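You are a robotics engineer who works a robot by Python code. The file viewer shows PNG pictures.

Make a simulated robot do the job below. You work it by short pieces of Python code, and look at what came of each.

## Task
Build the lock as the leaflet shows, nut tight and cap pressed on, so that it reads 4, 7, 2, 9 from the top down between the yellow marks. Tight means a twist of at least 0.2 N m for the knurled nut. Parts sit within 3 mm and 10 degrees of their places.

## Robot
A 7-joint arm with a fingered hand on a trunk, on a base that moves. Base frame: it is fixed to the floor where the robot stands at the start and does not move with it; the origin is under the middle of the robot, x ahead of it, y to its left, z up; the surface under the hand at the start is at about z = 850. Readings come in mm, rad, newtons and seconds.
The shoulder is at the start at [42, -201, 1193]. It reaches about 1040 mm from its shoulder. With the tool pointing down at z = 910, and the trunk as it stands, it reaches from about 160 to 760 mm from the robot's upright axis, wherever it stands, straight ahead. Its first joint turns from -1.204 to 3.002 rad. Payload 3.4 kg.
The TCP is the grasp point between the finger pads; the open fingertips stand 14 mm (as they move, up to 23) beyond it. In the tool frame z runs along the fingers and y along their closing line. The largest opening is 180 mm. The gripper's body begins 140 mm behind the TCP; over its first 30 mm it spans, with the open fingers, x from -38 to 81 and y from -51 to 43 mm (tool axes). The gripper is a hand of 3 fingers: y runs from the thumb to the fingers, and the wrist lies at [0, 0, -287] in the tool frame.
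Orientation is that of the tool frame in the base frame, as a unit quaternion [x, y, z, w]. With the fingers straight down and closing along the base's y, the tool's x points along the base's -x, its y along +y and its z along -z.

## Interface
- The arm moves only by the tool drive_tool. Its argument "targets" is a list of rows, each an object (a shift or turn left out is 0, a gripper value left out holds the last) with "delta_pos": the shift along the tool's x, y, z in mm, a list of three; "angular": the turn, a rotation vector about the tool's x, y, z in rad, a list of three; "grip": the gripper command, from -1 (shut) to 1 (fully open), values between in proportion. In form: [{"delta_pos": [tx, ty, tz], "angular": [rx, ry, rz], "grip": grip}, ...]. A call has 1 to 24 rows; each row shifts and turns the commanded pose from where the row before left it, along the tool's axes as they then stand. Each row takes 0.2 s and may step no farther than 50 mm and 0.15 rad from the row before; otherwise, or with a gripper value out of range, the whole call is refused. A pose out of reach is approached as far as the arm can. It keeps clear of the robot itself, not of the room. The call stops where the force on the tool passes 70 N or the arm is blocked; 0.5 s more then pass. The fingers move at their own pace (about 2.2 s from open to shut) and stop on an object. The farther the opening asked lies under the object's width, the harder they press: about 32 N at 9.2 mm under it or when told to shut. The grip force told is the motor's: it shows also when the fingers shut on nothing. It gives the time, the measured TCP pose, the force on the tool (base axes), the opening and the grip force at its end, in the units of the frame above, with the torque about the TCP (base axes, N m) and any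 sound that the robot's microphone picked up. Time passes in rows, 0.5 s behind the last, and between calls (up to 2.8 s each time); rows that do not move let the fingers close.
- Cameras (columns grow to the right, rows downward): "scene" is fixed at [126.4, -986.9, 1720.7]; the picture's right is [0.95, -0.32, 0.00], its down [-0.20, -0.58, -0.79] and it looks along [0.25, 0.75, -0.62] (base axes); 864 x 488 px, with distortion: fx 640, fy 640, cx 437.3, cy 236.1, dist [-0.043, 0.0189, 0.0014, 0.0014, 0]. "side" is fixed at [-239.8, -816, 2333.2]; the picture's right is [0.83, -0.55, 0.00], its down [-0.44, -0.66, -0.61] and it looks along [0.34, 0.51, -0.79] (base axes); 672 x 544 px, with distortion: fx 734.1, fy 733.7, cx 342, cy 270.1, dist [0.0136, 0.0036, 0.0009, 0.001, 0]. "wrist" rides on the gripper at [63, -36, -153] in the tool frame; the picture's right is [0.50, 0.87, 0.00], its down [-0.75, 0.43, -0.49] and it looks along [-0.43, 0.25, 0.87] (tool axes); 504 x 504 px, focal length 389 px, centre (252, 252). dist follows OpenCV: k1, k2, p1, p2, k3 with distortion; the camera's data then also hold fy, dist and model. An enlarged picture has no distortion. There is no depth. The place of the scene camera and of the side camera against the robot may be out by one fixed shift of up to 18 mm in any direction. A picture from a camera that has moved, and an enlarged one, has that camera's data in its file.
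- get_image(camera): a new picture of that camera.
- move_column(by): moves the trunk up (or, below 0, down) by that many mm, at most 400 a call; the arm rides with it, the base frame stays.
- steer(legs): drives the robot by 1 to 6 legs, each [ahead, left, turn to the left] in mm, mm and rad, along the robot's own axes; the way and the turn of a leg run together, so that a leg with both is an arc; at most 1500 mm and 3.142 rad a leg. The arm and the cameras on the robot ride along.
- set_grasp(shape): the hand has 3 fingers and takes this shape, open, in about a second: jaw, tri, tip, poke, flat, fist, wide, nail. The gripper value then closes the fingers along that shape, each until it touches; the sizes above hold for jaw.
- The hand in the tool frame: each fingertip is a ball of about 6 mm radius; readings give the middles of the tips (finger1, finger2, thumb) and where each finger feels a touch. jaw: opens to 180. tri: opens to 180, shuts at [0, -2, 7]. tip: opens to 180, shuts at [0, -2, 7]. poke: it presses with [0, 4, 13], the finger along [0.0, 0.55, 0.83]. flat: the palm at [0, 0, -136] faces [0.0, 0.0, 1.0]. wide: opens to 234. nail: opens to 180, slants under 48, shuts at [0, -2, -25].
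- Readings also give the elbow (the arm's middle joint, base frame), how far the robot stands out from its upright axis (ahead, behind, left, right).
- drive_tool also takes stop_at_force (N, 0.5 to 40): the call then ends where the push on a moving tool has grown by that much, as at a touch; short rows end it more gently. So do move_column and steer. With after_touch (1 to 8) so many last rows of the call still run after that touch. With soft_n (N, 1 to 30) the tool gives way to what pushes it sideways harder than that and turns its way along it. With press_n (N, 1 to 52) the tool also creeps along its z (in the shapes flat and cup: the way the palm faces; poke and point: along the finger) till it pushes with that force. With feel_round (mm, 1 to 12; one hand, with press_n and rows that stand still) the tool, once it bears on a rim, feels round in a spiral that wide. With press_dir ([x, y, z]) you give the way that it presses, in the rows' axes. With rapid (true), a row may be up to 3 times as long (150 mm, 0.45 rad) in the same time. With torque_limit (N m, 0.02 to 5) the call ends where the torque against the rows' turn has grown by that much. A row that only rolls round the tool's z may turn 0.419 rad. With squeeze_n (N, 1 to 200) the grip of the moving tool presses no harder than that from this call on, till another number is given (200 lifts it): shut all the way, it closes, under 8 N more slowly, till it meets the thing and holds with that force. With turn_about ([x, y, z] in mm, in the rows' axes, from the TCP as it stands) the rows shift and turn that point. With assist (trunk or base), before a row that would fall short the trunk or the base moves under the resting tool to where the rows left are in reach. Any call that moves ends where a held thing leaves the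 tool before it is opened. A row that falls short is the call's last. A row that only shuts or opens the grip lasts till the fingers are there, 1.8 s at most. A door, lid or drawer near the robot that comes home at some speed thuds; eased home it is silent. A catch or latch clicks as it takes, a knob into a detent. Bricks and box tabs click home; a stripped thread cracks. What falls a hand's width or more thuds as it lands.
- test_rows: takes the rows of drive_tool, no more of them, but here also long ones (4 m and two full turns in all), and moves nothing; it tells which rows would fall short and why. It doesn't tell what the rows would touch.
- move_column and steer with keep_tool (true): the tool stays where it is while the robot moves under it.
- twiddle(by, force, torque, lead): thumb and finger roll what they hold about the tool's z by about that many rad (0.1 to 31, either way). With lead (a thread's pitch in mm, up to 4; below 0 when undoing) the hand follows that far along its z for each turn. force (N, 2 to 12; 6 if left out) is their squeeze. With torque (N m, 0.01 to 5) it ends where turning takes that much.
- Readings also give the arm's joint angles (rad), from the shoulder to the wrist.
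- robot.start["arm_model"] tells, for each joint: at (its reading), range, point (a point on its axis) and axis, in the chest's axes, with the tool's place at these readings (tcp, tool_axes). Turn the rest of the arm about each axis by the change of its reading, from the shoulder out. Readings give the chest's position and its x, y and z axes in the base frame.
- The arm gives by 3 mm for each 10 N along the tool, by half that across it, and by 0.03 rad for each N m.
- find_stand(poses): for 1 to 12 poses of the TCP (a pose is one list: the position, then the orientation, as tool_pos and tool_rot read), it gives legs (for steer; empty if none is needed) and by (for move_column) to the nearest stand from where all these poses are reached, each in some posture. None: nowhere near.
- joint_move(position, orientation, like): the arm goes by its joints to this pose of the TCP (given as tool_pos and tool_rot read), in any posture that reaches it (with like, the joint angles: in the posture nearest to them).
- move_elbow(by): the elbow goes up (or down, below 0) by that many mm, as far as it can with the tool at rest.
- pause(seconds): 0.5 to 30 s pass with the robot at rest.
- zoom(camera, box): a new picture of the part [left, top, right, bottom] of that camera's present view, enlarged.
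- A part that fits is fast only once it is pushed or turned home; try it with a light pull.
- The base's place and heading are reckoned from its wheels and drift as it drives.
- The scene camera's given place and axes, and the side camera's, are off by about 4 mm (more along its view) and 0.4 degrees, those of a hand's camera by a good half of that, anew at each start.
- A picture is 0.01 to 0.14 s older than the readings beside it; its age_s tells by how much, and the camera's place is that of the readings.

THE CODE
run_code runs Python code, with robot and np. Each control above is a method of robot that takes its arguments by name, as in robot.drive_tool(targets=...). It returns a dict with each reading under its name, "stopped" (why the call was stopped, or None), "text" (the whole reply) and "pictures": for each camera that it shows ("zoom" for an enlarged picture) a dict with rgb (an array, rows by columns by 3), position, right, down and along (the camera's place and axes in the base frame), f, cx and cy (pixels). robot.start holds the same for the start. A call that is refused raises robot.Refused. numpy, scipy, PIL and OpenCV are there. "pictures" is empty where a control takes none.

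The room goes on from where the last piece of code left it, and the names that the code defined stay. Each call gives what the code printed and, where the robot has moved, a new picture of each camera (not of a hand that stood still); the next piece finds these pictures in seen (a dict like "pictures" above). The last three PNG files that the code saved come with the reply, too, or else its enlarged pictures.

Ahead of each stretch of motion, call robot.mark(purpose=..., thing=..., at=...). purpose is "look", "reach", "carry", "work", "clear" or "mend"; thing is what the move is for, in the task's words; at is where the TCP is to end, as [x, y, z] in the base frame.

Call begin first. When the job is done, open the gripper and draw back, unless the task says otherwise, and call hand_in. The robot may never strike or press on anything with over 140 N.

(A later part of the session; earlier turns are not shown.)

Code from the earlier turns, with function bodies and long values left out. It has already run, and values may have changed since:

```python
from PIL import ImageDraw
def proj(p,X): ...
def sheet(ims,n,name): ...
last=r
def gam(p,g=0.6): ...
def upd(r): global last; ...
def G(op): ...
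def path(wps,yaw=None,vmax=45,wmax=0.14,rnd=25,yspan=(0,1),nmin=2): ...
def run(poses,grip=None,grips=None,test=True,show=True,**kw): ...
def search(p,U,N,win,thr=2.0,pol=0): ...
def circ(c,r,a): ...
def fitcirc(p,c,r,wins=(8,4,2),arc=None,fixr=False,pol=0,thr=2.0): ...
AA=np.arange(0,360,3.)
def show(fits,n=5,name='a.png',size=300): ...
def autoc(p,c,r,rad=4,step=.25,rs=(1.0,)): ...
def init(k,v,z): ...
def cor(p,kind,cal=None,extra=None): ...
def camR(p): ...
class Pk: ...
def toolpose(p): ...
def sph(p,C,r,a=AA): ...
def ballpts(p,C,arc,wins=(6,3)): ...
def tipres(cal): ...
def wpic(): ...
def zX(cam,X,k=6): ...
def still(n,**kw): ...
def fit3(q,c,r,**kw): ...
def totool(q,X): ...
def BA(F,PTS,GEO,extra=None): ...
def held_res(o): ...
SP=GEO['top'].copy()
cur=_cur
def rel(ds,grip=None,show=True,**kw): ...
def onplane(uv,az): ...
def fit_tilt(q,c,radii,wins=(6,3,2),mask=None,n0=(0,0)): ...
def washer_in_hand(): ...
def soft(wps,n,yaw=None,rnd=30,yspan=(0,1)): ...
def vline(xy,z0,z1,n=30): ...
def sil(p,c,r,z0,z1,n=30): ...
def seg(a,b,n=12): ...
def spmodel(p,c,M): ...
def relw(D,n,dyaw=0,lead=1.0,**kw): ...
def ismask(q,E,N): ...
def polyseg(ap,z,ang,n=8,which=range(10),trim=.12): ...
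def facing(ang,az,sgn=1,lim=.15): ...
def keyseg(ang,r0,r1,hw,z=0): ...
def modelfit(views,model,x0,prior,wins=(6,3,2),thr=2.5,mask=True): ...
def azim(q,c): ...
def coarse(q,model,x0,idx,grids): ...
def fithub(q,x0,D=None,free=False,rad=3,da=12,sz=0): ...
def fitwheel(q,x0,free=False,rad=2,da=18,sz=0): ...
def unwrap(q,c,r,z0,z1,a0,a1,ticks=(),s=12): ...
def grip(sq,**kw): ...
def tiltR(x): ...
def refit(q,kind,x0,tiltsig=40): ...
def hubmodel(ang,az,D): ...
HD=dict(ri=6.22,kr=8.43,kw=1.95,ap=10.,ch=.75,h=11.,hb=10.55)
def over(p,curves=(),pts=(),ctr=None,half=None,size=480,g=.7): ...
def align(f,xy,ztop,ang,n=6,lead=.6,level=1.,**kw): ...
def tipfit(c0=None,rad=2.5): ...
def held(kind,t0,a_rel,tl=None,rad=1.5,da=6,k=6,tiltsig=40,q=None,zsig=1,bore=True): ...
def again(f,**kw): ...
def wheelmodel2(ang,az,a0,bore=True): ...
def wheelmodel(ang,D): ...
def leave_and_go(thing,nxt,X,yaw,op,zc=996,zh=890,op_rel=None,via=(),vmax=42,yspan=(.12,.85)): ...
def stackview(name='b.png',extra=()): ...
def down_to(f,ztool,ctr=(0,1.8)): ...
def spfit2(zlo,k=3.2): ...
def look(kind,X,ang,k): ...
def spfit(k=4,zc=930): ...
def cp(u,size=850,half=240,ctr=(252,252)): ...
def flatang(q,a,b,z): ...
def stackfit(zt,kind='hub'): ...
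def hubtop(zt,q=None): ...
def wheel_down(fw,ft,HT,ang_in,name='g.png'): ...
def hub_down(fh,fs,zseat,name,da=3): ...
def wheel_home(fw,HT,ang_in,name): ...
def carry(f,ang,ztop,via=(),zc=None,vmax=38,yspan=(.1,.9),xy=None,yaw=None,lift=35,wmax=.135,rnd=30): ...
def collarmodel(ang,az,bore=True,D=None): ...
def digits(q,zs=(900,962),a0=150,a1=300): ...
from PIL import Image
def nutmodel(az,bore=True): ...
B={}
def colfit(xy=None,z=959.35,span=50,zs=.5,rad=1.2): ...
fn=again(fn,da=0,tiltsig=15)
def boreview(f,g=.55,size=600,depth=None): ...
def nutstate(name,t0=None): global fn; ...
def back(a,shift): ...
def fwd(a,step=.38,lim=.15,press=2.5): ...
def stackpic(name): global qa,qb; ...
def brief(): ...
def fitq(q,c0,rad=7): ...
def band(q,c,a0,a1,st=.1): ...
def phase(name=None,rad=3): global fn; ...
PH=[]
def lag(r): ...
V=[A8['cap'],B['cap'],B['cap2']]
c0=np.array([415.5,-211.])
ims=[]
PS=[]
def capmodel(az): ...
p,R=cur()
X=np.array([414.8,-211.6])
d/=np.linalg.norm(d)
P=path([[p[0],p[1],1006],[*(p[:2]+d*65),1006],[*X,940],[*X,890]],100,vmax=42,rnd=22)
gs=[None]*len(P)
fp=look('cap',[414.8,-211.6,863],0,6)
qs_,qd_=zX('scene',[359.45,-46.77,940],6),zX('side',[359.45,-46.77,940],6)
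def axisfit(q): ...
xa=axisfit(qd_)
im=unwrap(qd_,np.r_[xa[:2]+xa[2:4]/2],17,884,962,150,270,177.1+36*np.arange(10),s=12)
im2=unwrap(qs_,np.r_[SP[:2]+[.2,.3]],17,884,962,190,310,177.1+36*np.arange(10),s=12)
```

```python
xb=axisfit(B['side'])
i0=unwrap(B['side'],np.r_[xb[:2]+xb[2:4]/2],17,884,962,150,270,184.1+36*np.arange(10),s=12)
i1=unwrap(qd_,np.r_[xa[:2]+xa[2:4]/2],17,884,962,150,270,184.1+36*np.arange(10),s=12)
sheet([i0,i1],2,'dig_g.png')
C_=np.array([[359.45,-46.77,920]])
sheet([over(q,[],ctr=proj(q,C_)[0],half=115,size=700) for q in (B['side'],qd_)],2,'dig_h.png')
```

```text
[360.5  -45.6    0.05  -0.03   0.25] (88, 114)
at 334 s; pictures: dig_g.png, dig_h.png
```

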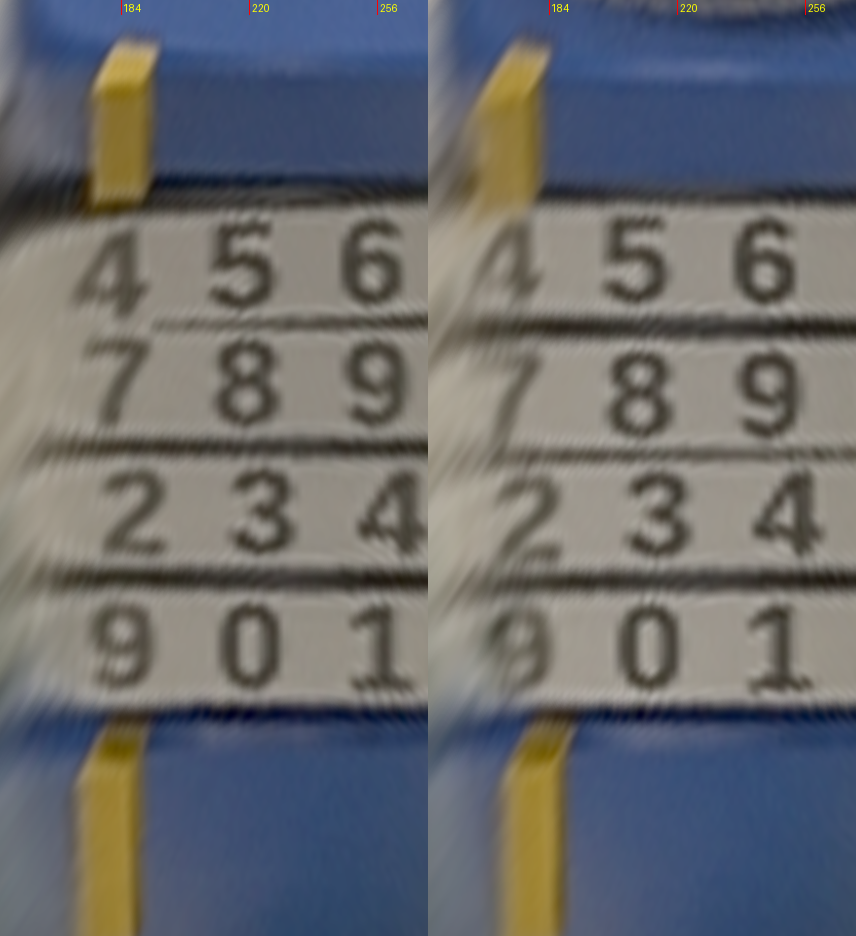

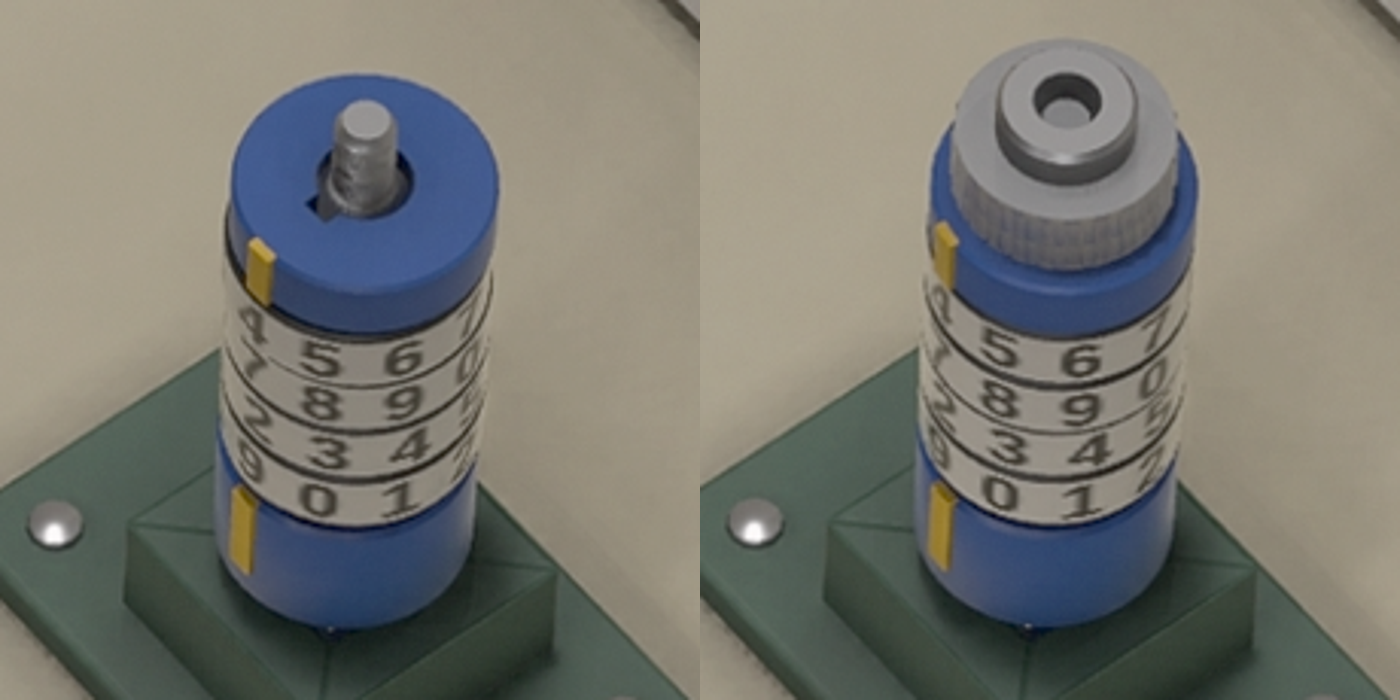

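```python
print(HD)
robot.mark(purpose="mend",thing="blue collar and wheels",at=[359.8,-46.5,962])
p,R=cur(); X=np.array([359.8,-46.5]); d=X-p[:2]; d/=np.linalg.norm(d)
P=path([[*(p[:2]+d*15),950],[*(X-d*70),1006],[*X,1006],[*X,984]],86,vmax=42,rnd=25); gs=[G(47)]+[None]*(len(P)-1)
r=run(P,grips=gs)
tp,Rt=toolpose(wpic()); fn['t']=(np.array([360,-46.6,976.1])-tp)@Rt; nutstate('bore_aa.png'); phase('ph_j.png')
```

```text
{'ri': 6.22, 'kr': 8.43, 'kw': 1.95, 'ap': 10.0, 'ch': 0.75, 'h': 10.8, 'hb': 10.55, 'bore': False}
t 336.1 pos [360.35 -44.76 984.36] yaw 85.7 F [-0.7, 0.9, -0.8] T [0.01, 0.02, 0.02] op 46.3 gf 0.0 tips [[25.4, 15.1, 6.7], [-25.5, 14.8, 7.0], [0.6, -30.2, 7.4]] touch None stop None []
nut at [360.61 -48.04 975.08] ang 85.7 tilt mrad [-5.34 -1.56] in tool [ 2.52 -0.4   7.83] rel 0.0 (301, 325)
depth peaks [(np.float64(4.15), np.float64(23.1)), (np.float64(3.35), np.float64(10.5)), (np.float64(9.6), np.float64(0.9)), (np.float64(9.75), np.float64(0.8))]
  nut in tool [ 2.45 -0.36  8.05] (295, 321)
at 336 s; pictures: scene, wrist, side, bore_aa.png, ph_j.png
```

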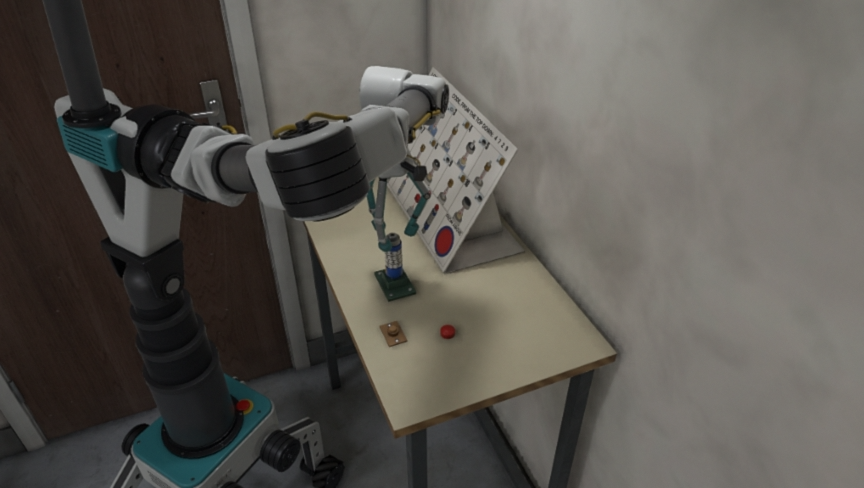

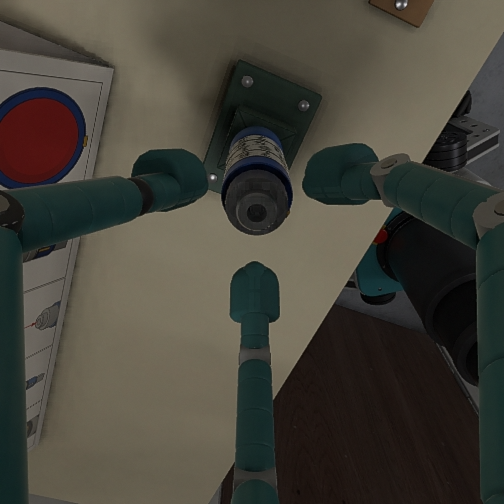

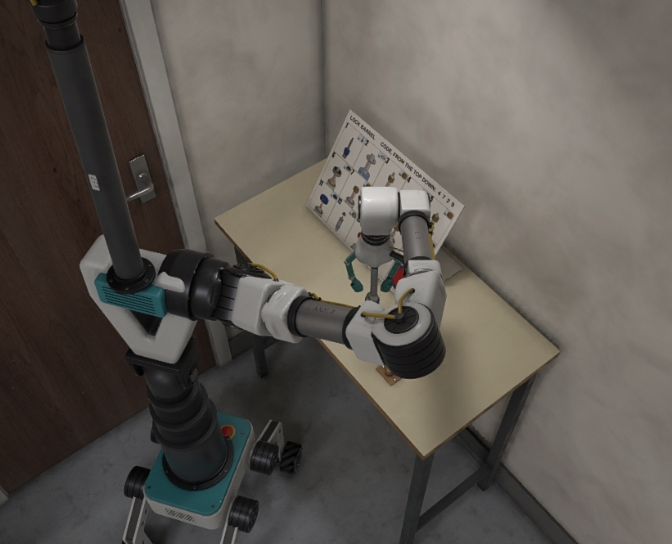

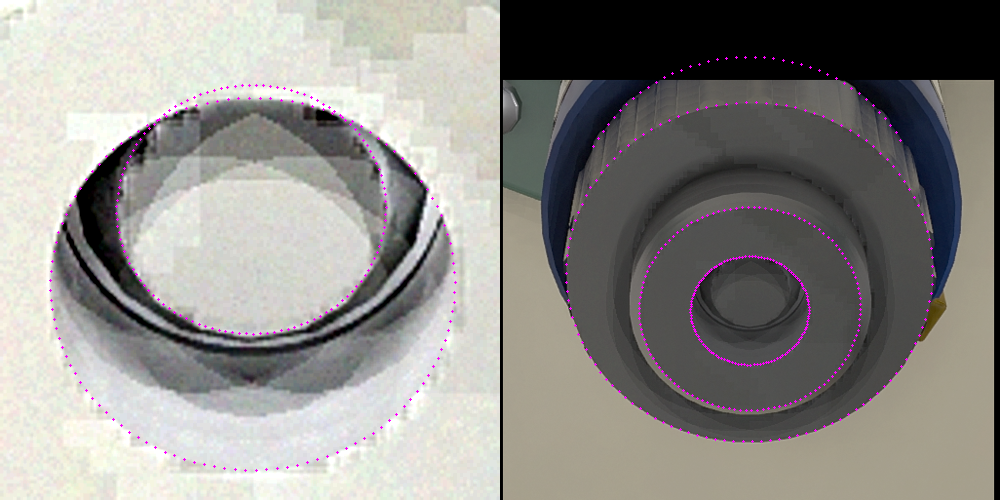

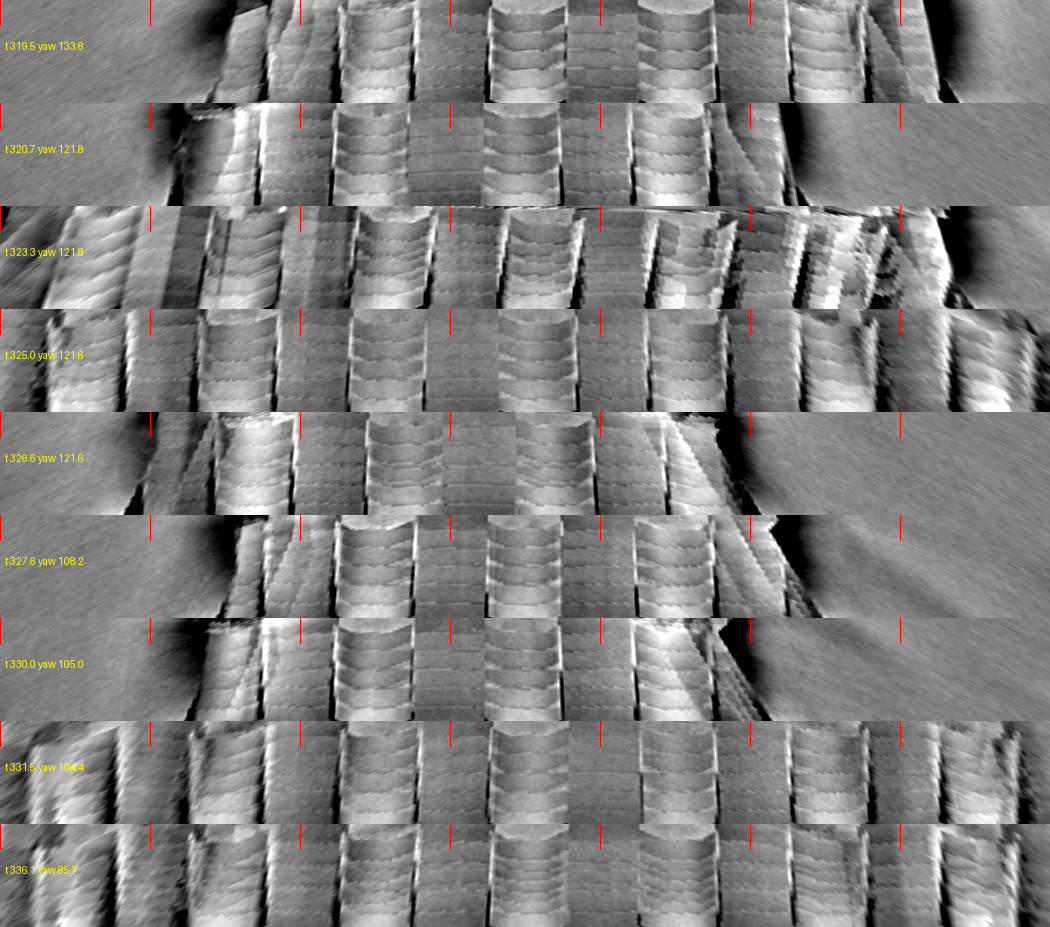

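```python
def digs(name=None):
    tp,Rt=toolpose(wpic()); c=tp+Rt@fn['t']; az=azim(wpic(),c)
    q=zX('wrist',[c[0]+14*np.cos(np.radians(az)),c[1]+14*np.sin(np.radians(az)),c[2]-42],6)
    im=unwrap(q,c[:2],17,c[2]-76,c[2]-16,255,345,184.1+36*np.arange(10),s=10)
    qs=zX('scene',[359.45,-46.77,935],6); im2=unwrap(qs,np.r_[SP[:2]+[.2,.3]],17,900,960,200,300,184.1+36*np.arange(10),s=10)
    for i_ in (im,im2):
        d=ImageDraw.Draw(i_); a0=255 if i_ is im else 200
        for t in 184.1+36*np.arange(5):
            x=np.radians(t-a0)*170
            for y in range(0,600,12): d.point((x,y),fill=(255,0,0)); d.point((x,y+1),fill=(255,0,0))
        d.text((4,20),'t %.1f'%last['time'],fill=(255,255,0))
    DG.append((im,im2))
    if name: sheet([a for a,b in DG[-4:]]+[b for a,b in DG[-4:]],len(DG[-4:]),name)
DG=[]
r=rel([(1.0,.1,3.3),(1.1,.1,6.2),(.4,0,6.2),(0,0,4.2),(0,0,2.1)],stop_at_force=3)
fn['t']=np.array([0,-.6,-14.1]); phase(rad=3); digs()
if np.abs(fn['t'][:2]-[0,-.6]).max()<1.4:
    r=upd(robot.drive_tool(targets=still(1,grip=G(30.5))+still(1),squeeze_n=200)); brief(); phase(rad=3); digs()
sheet(PH[-3:],1,'ph_k.png'); sheet([a for a,b in DG[-4:]]+[b for a,b in DG[-4:]],4,'dg_a.png')
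```

```text
t 337.8 pos [359.61 -47.46 961.56] yaw 85.8 F [0.4, 0.2, -1.4] T [0.02, 0.02, 0.03] op 46.3 gf 0.1 tips [[25.4, 15.1, 6.7], [-25.5, 14.8, 7.0], [0.6, -30.2, 7.4]] touch None stop None []
  nut in tool [ -0.83  -0.09 -13.77] (279, 292)
t 339.6 pos [360.06 -47.98 963.34] yaw 85.7 F [0.0, -0.2, 2.0] T [0.05, 0.0, -0.01] op 29.9 gf 1.2 tips [[17.8, 9.6, 7.3], [-18.6, 10.2, 7.2], [-0.4, -19.6, 7.5]] touch None stop None ['mean force: [0.34, 0.17, 2.9]']
  nut in tool [ -0.95   0.19 -12.75] (246, 258)
at 340 s; pictures: scene, wrist, side, ph_k.png, dg_a.png
```

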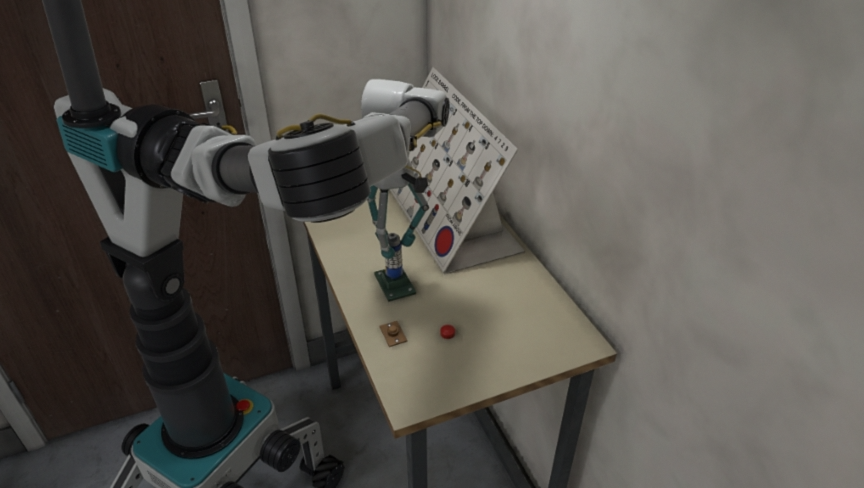

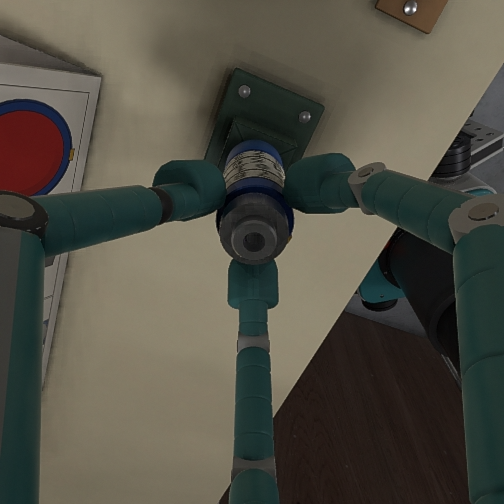

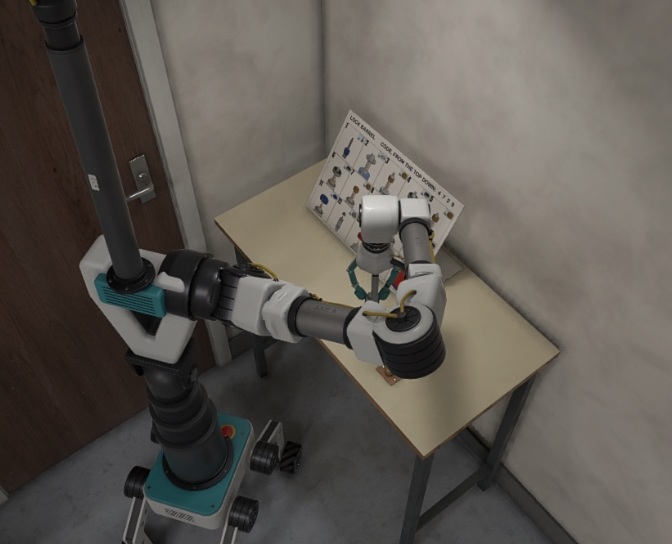

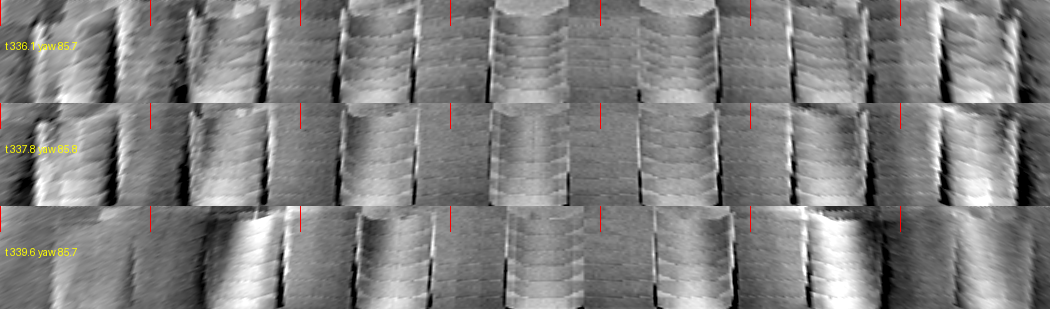

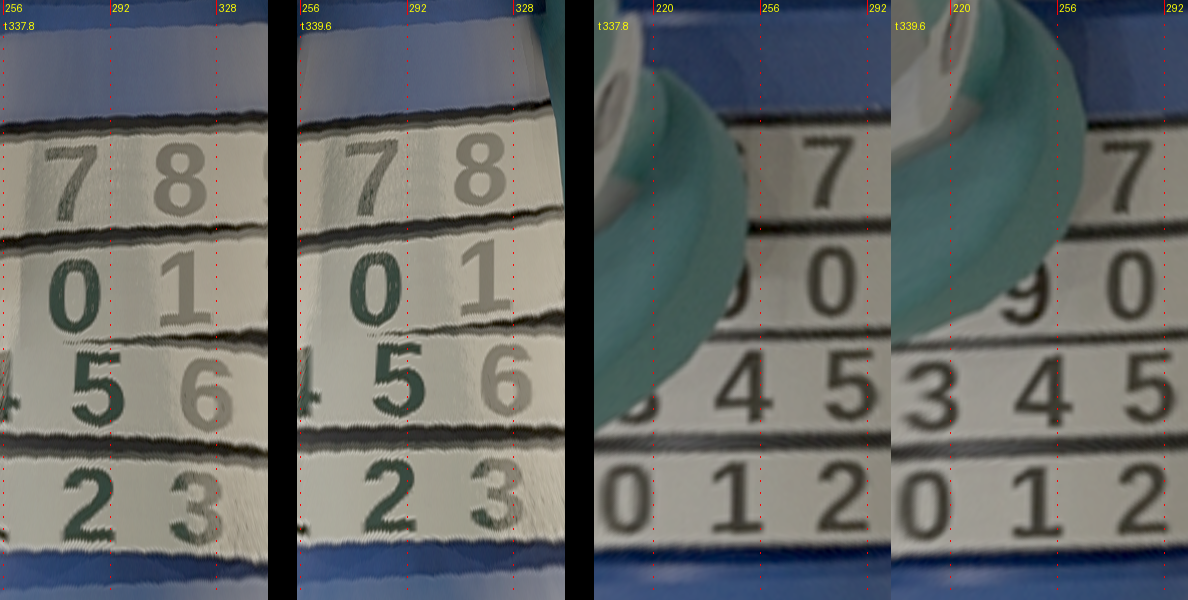

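```python
robot.mark(purpose="mend",thing="blue collar and wheels",at=[360,-47.5,962.5])
r=upd(robot.drive_tool(targets=[dict(angular=[0,0,-.05])]*3)); brief(); print(lag(r)); phase(rad=3); digs()
sheet(PH[-3:],1,'ph_l.png'); sheet([a for a,b in DG[-2:]]+[b for a,b in DG[-2:]],4,'dg_b.png')
```

```text
t 340.7 pos [360.6  -48.03 961.47] yaw 93.9 F [0.1, 0.4, 2.6] T [0.03, 0.03, -0.01] op 29.7 gf 0.8 tips [[17.8, 9.6, 7.3], [-20.3, 11.1, 7.8], [-0.2, -21.3, 7.1]] touch None stop None []
(array([ 2., -1.,  1.]), array([7.3, 7.8, 7.1]))
  nut in tool [ -1.15   0.18 -13.05] (278, 295)
at 341 s; pictures: scene, wrist, side, ph_l.png, dg_b.png
```

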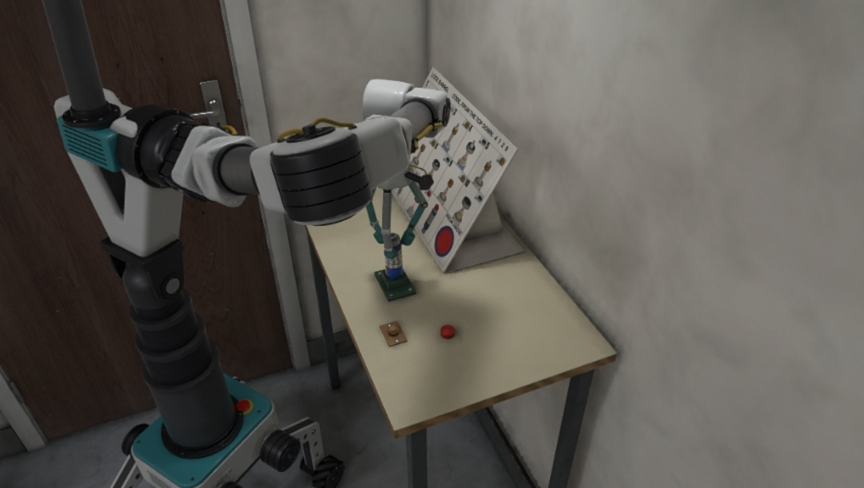

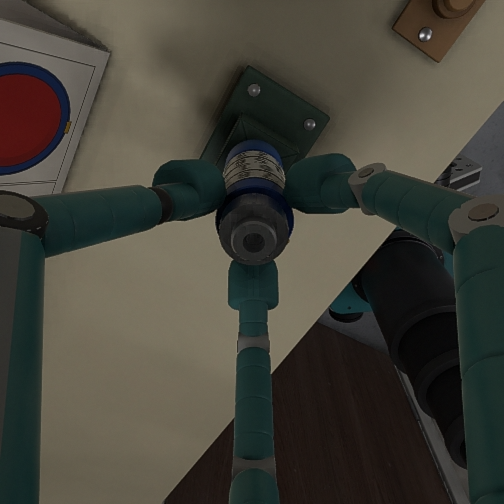

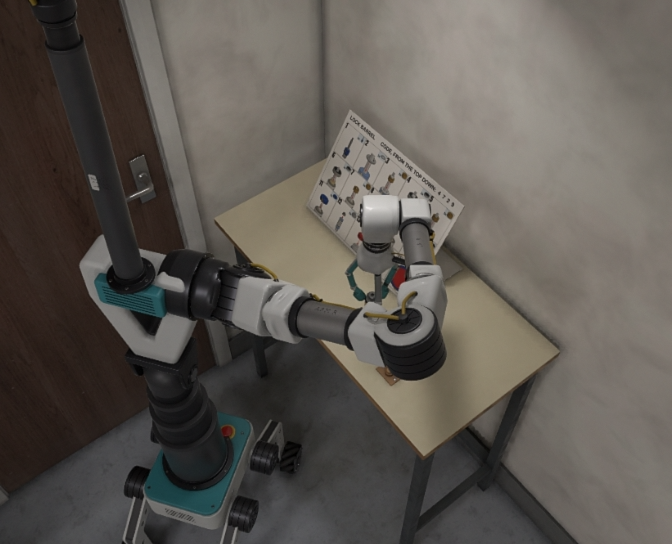

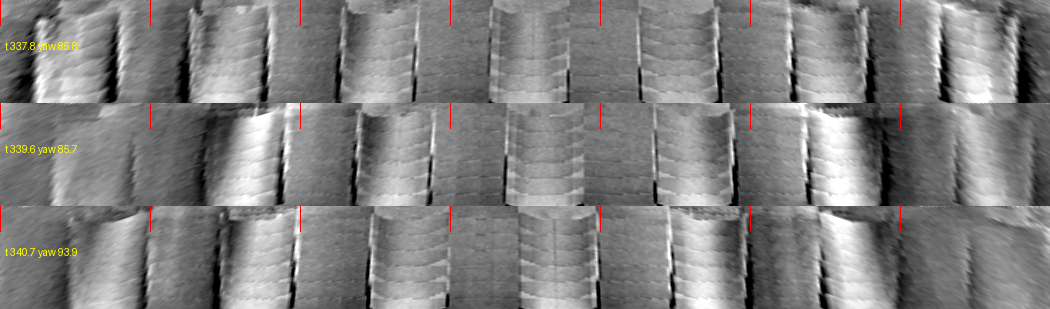

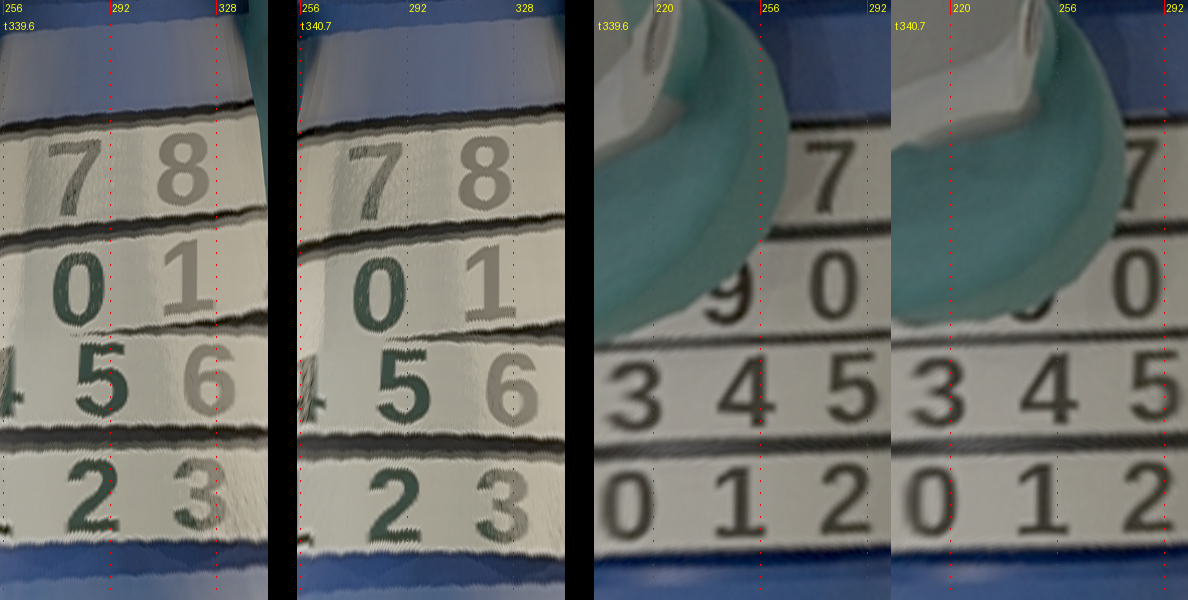

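```python
r=upd(robot.drive_tool(targets=still(1,grip=G(27.2)),squeeze_n=200)); brief(); print(lag(r))
if 4<r['grasp_force']<22:
    r=upd(robot.drive_tool(targets=[dict(angular=[0,0,-.05])]*3)); brief(); print(lag(r))
phase(rad=3); digs()
sheet(PH[-3:],1,'ph_m.png'); sheet([a for a,b in DG[-2:]]+[b for a,b in DG[-2:]],4,'dg_c.png')
```

```text
t 341.7 pos [359.62 -48.52 961.31] yaw 94.1 F [0.2, -0.3, -0.7] T [-0.01, 0.01, 0.01] op 27.4 gf 3.7 tips [[11.7, 6.2, 4.1], [-14.5, 11.9, 6.5], [-0.3, -16.4, 5.8]] touch None stop None ['mean force: [-0.54, -0.42, 3.11]']
(array([2., 9., 1.]), array([4.1, 6.5, 5.8]))
  nut in tool [ -1.05  -2.12 -12.84] (78, 139)
at 343 s; pictures: scene, wrist, side, ph_m.png, dg_c.png
```

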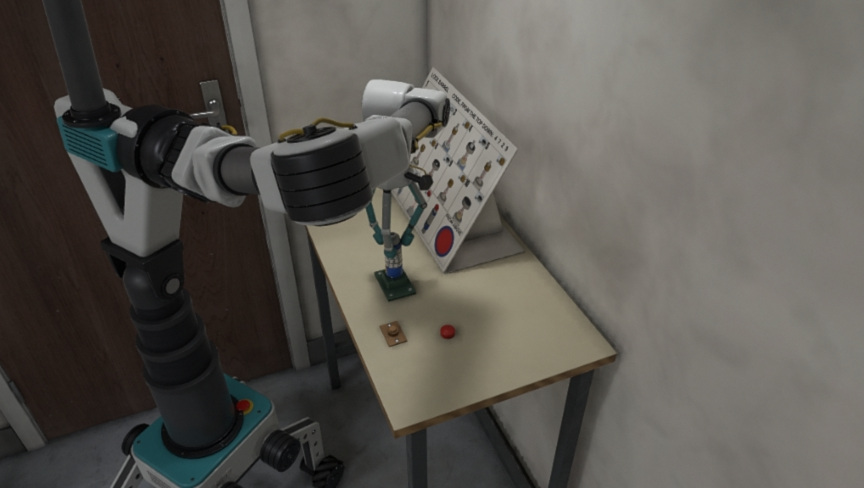

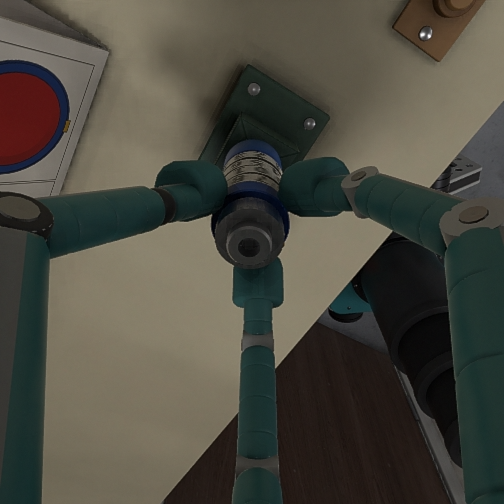

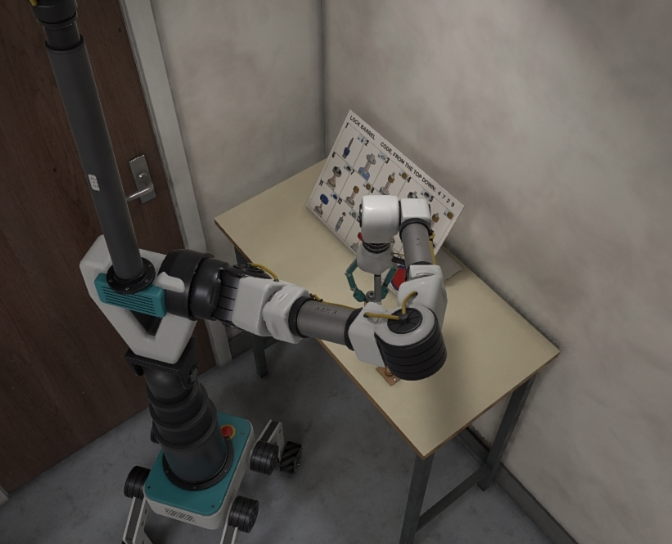

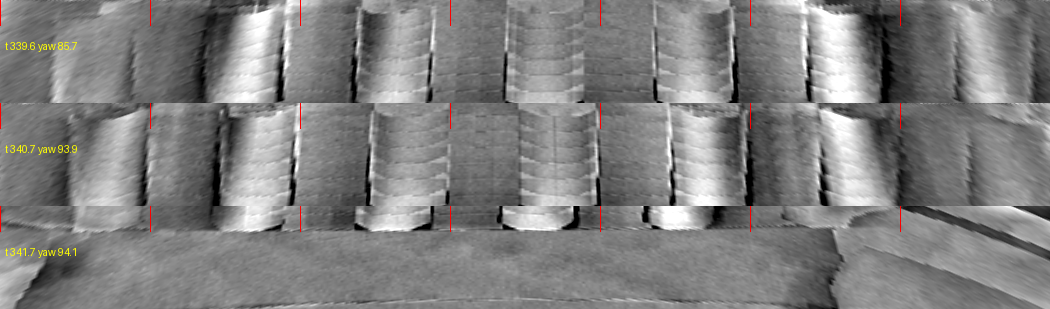

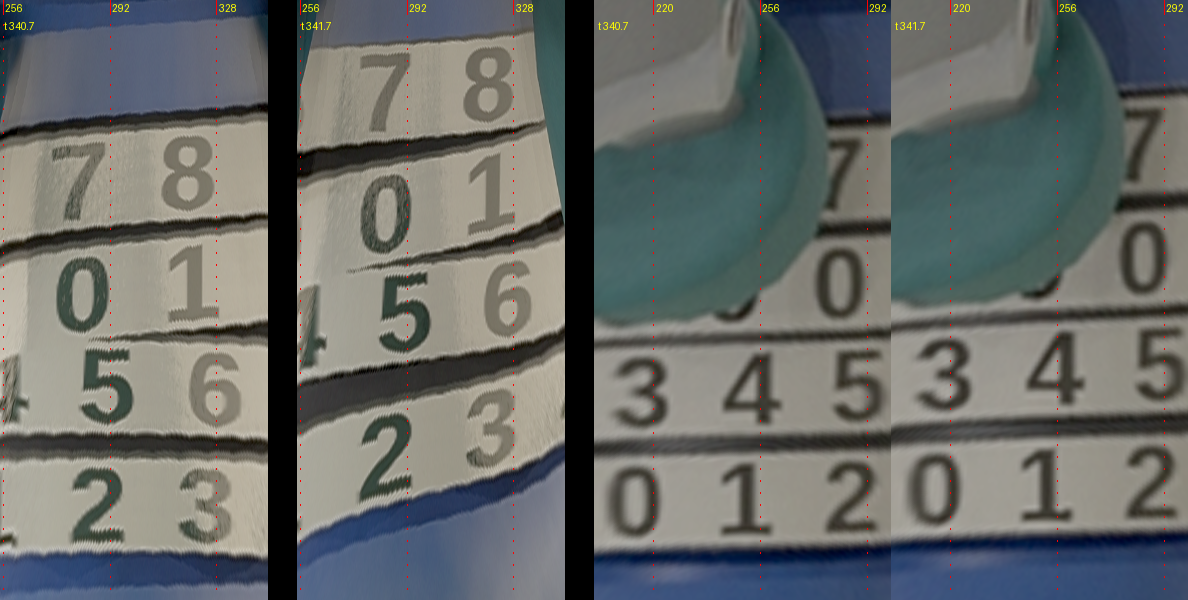

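```python
r=upd(robot.pause(seconds=.5)); print(r['text'])
stackpic('slip_g.png')
qw=zX('wrist',cur()[0]+[0,0,-3],4); Image.fromarray(gam(qw,.6)['rgb']).resize((800,800),Image.BICUBIC).save('slip_h.png')
```

```text
time: 346.3
tool_pos: [359.1, -46.9, 963.2]
tool_rot: [0.731, -0.682, -0.003, -0.001]
wrist_force: [-0.3, 0.2, 2.0]
mean force: [0.16, -0.93, 4.06]
torque: [0.04, -0.03, 0.05]
opening: 26.8
grasp_force: 0.8
shape: tip
fingertips: [[17.1, 10.0, 6.6], [-18.2, 11.2, 7.6], [-0.2, -20.2, 8.0]]
joint angles: [0.806, 2.1, -0.815, 2.276, -1.276, 1.316, 0.925]
elbow: [198.0, -352.3, 1335.3]
trunk travel left (down, up): [-296.0, 246.0]
robot x, y, heading: [-112.2, 99.6, 0.7]
stands out: [331.0, 285.0, 263.0, 629.0]
chest position: [-89.3, 108.7, 1189.1]
chest axes: [[0.761, 0.6443, -0.0761], [-0.6459, 0.7634, 0.0055], [0.0616, 0.045, 0.9971]]
at 347 s; pictures: scene, wrist, side, slip_g.png, slip_h.png
```

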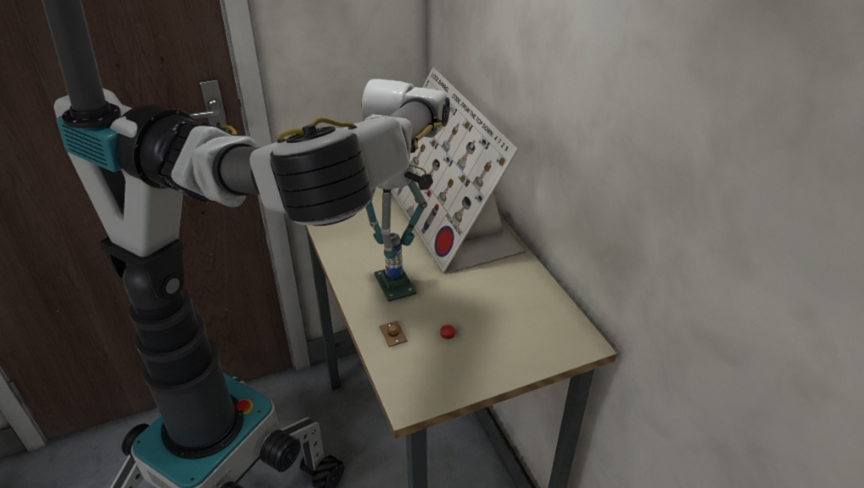

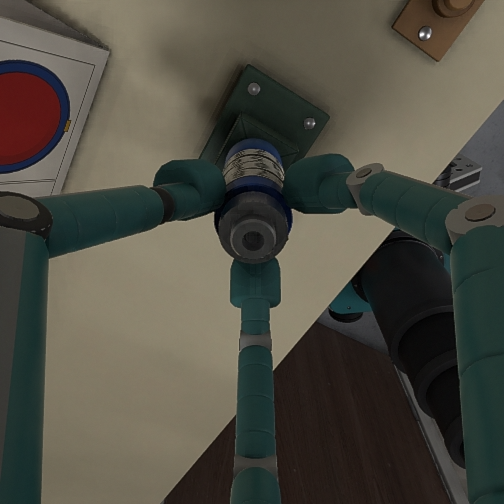

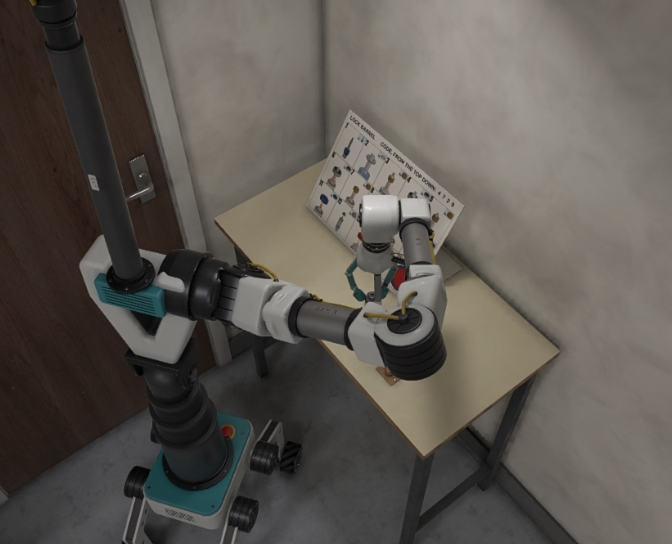

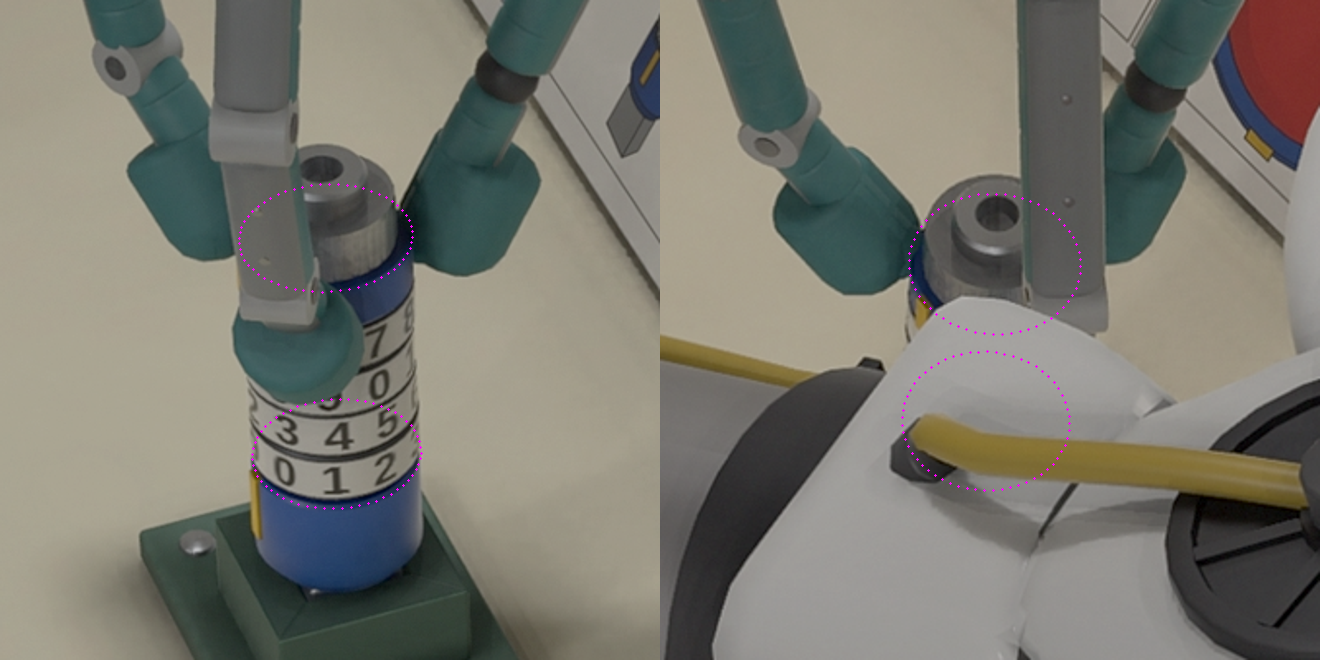

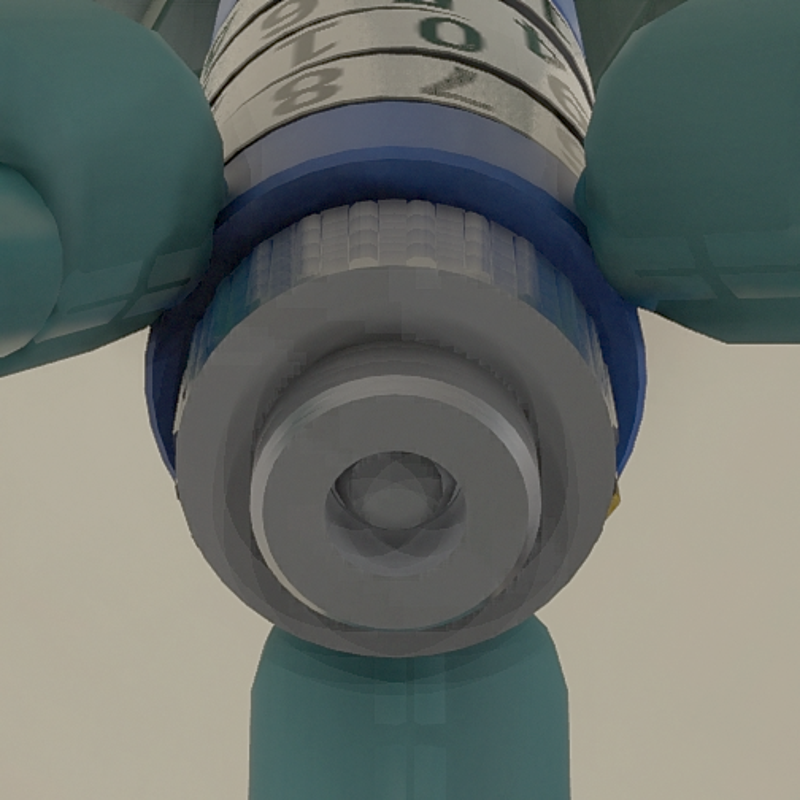

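```python
fn['t']=np.array([-.5,0,-12.8]); phase(rad=3); digs()
sheet([PH[-5],PH[-3],PH[-1]],1,'ph_n.png'); sheet([DG[0][0],DG[-1][0],DG[0][1],DG[-1][1]],4,'dg_d.png')
```

```text
nut in tool [ -0.72  -0.36 -12.78] (265, 285)
at 347 s; pictures: ph_n.png, dg_d.png
```

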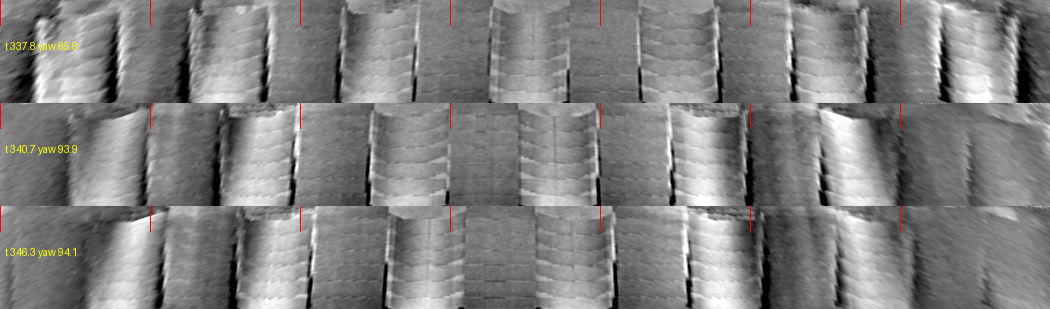

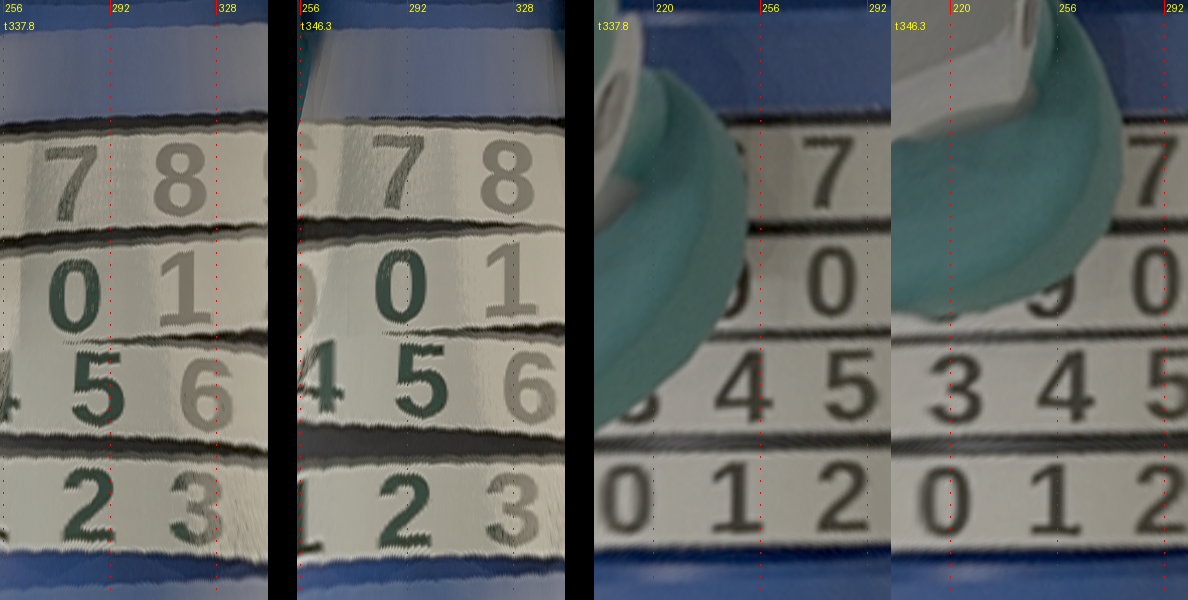

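```python
def ycen(q,z):
    a=np.asarray(q['rgb'],float); y=np.clip((a[...,0]+a[...,1])/2-a[...,2]-45,0,25)*(a[...,0]>a[...,1])
    c=proj(q,np.array([[359.45+17.6*np.cos(np.radians(184)),-46.77+17.6*np.sin(np.radians(184)),z]]))[0]; Y,X=np.mgrid[:y.shape[0],:y.shape[1]]
    y=y*((np.abs(X-c[0])<16)&(np.abs(Y-c[1])<38)); u=np.array([(y*X).sum(),(y*Y).sum()])/y.sum()
    J=(proj(q,np.array([[359.45+17.6*np.cos(np.radians(185)),-46.77+17.6*np.sin(np.radians(185)),z]]))[0]-c)
    return u-c,J,y.sum()
qs2=zX('scene',[359.45,-46.77,940],6)
for q in (qs_,qs2): print(ycen(q,894))
C_=np.array([[345,-48,895]])
sheet([over(q,[],ctr=proj(q,C_)[0],half=50,size=600) for q in (qs_,qs2)],2,'mark_a.png')
```

```text
(array([-1.36, -5.89]), array([0.31, 0.56]), np.float64(2770.0))
(array([-0.5 , -2.14]), array([0.31, 0.56]), np.float64(3330.5))
at 347 s; pictures: mark_a.png
```

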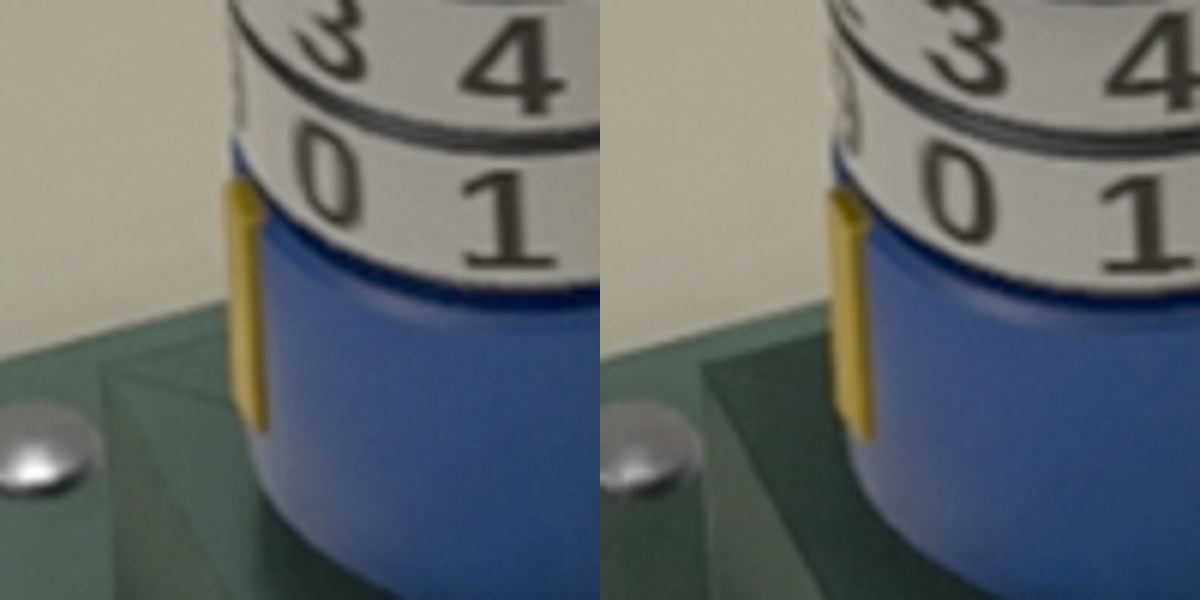

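```python
r=upd(robot.drive_tool(targets=still(1,grip=G(44))+still(1))); brief()
fn['t']=np.array([-.7,-.2,-13.6]); phase(rad=3); digs()
qs3=zX('scene',[359.45,-46.77,940],6)
C_=np.array([[345,-48,895]])
sheet([over(q,[],ctr=proj(q,C_)[0],half=50,size=600) for q in (qs_,qs3)],2,'mark_b.png')
sheet([PH[-6],PH[-2],PH[-1]],1,'ph_o.png'); sheet([DG[0][0],DG[-1][0],DG[0][1],DG[-1][1]],4,'dg_e.png')
```

```text
t 347.8 pos [359.79 -47.73 961.32] yaw 94.1 F [0.5, -0.1, -0.9] T [0.03, 0.02, 0.06] op 43.2 gf 0.0 tips [[23.7, 14.8, 7.1], [-23.6, 13.8, 6.9], [0.8, -27.8, 7.9]] touch None stop None ['mean force: [0.28, -0.13, 1.68]']
  nut in tool [ -0.69  -0.16 -14.61] (268, 289)
at 348 s; pictures: scene, wrist, side, mark_b.png, ph_o.png, dg_e.png
```

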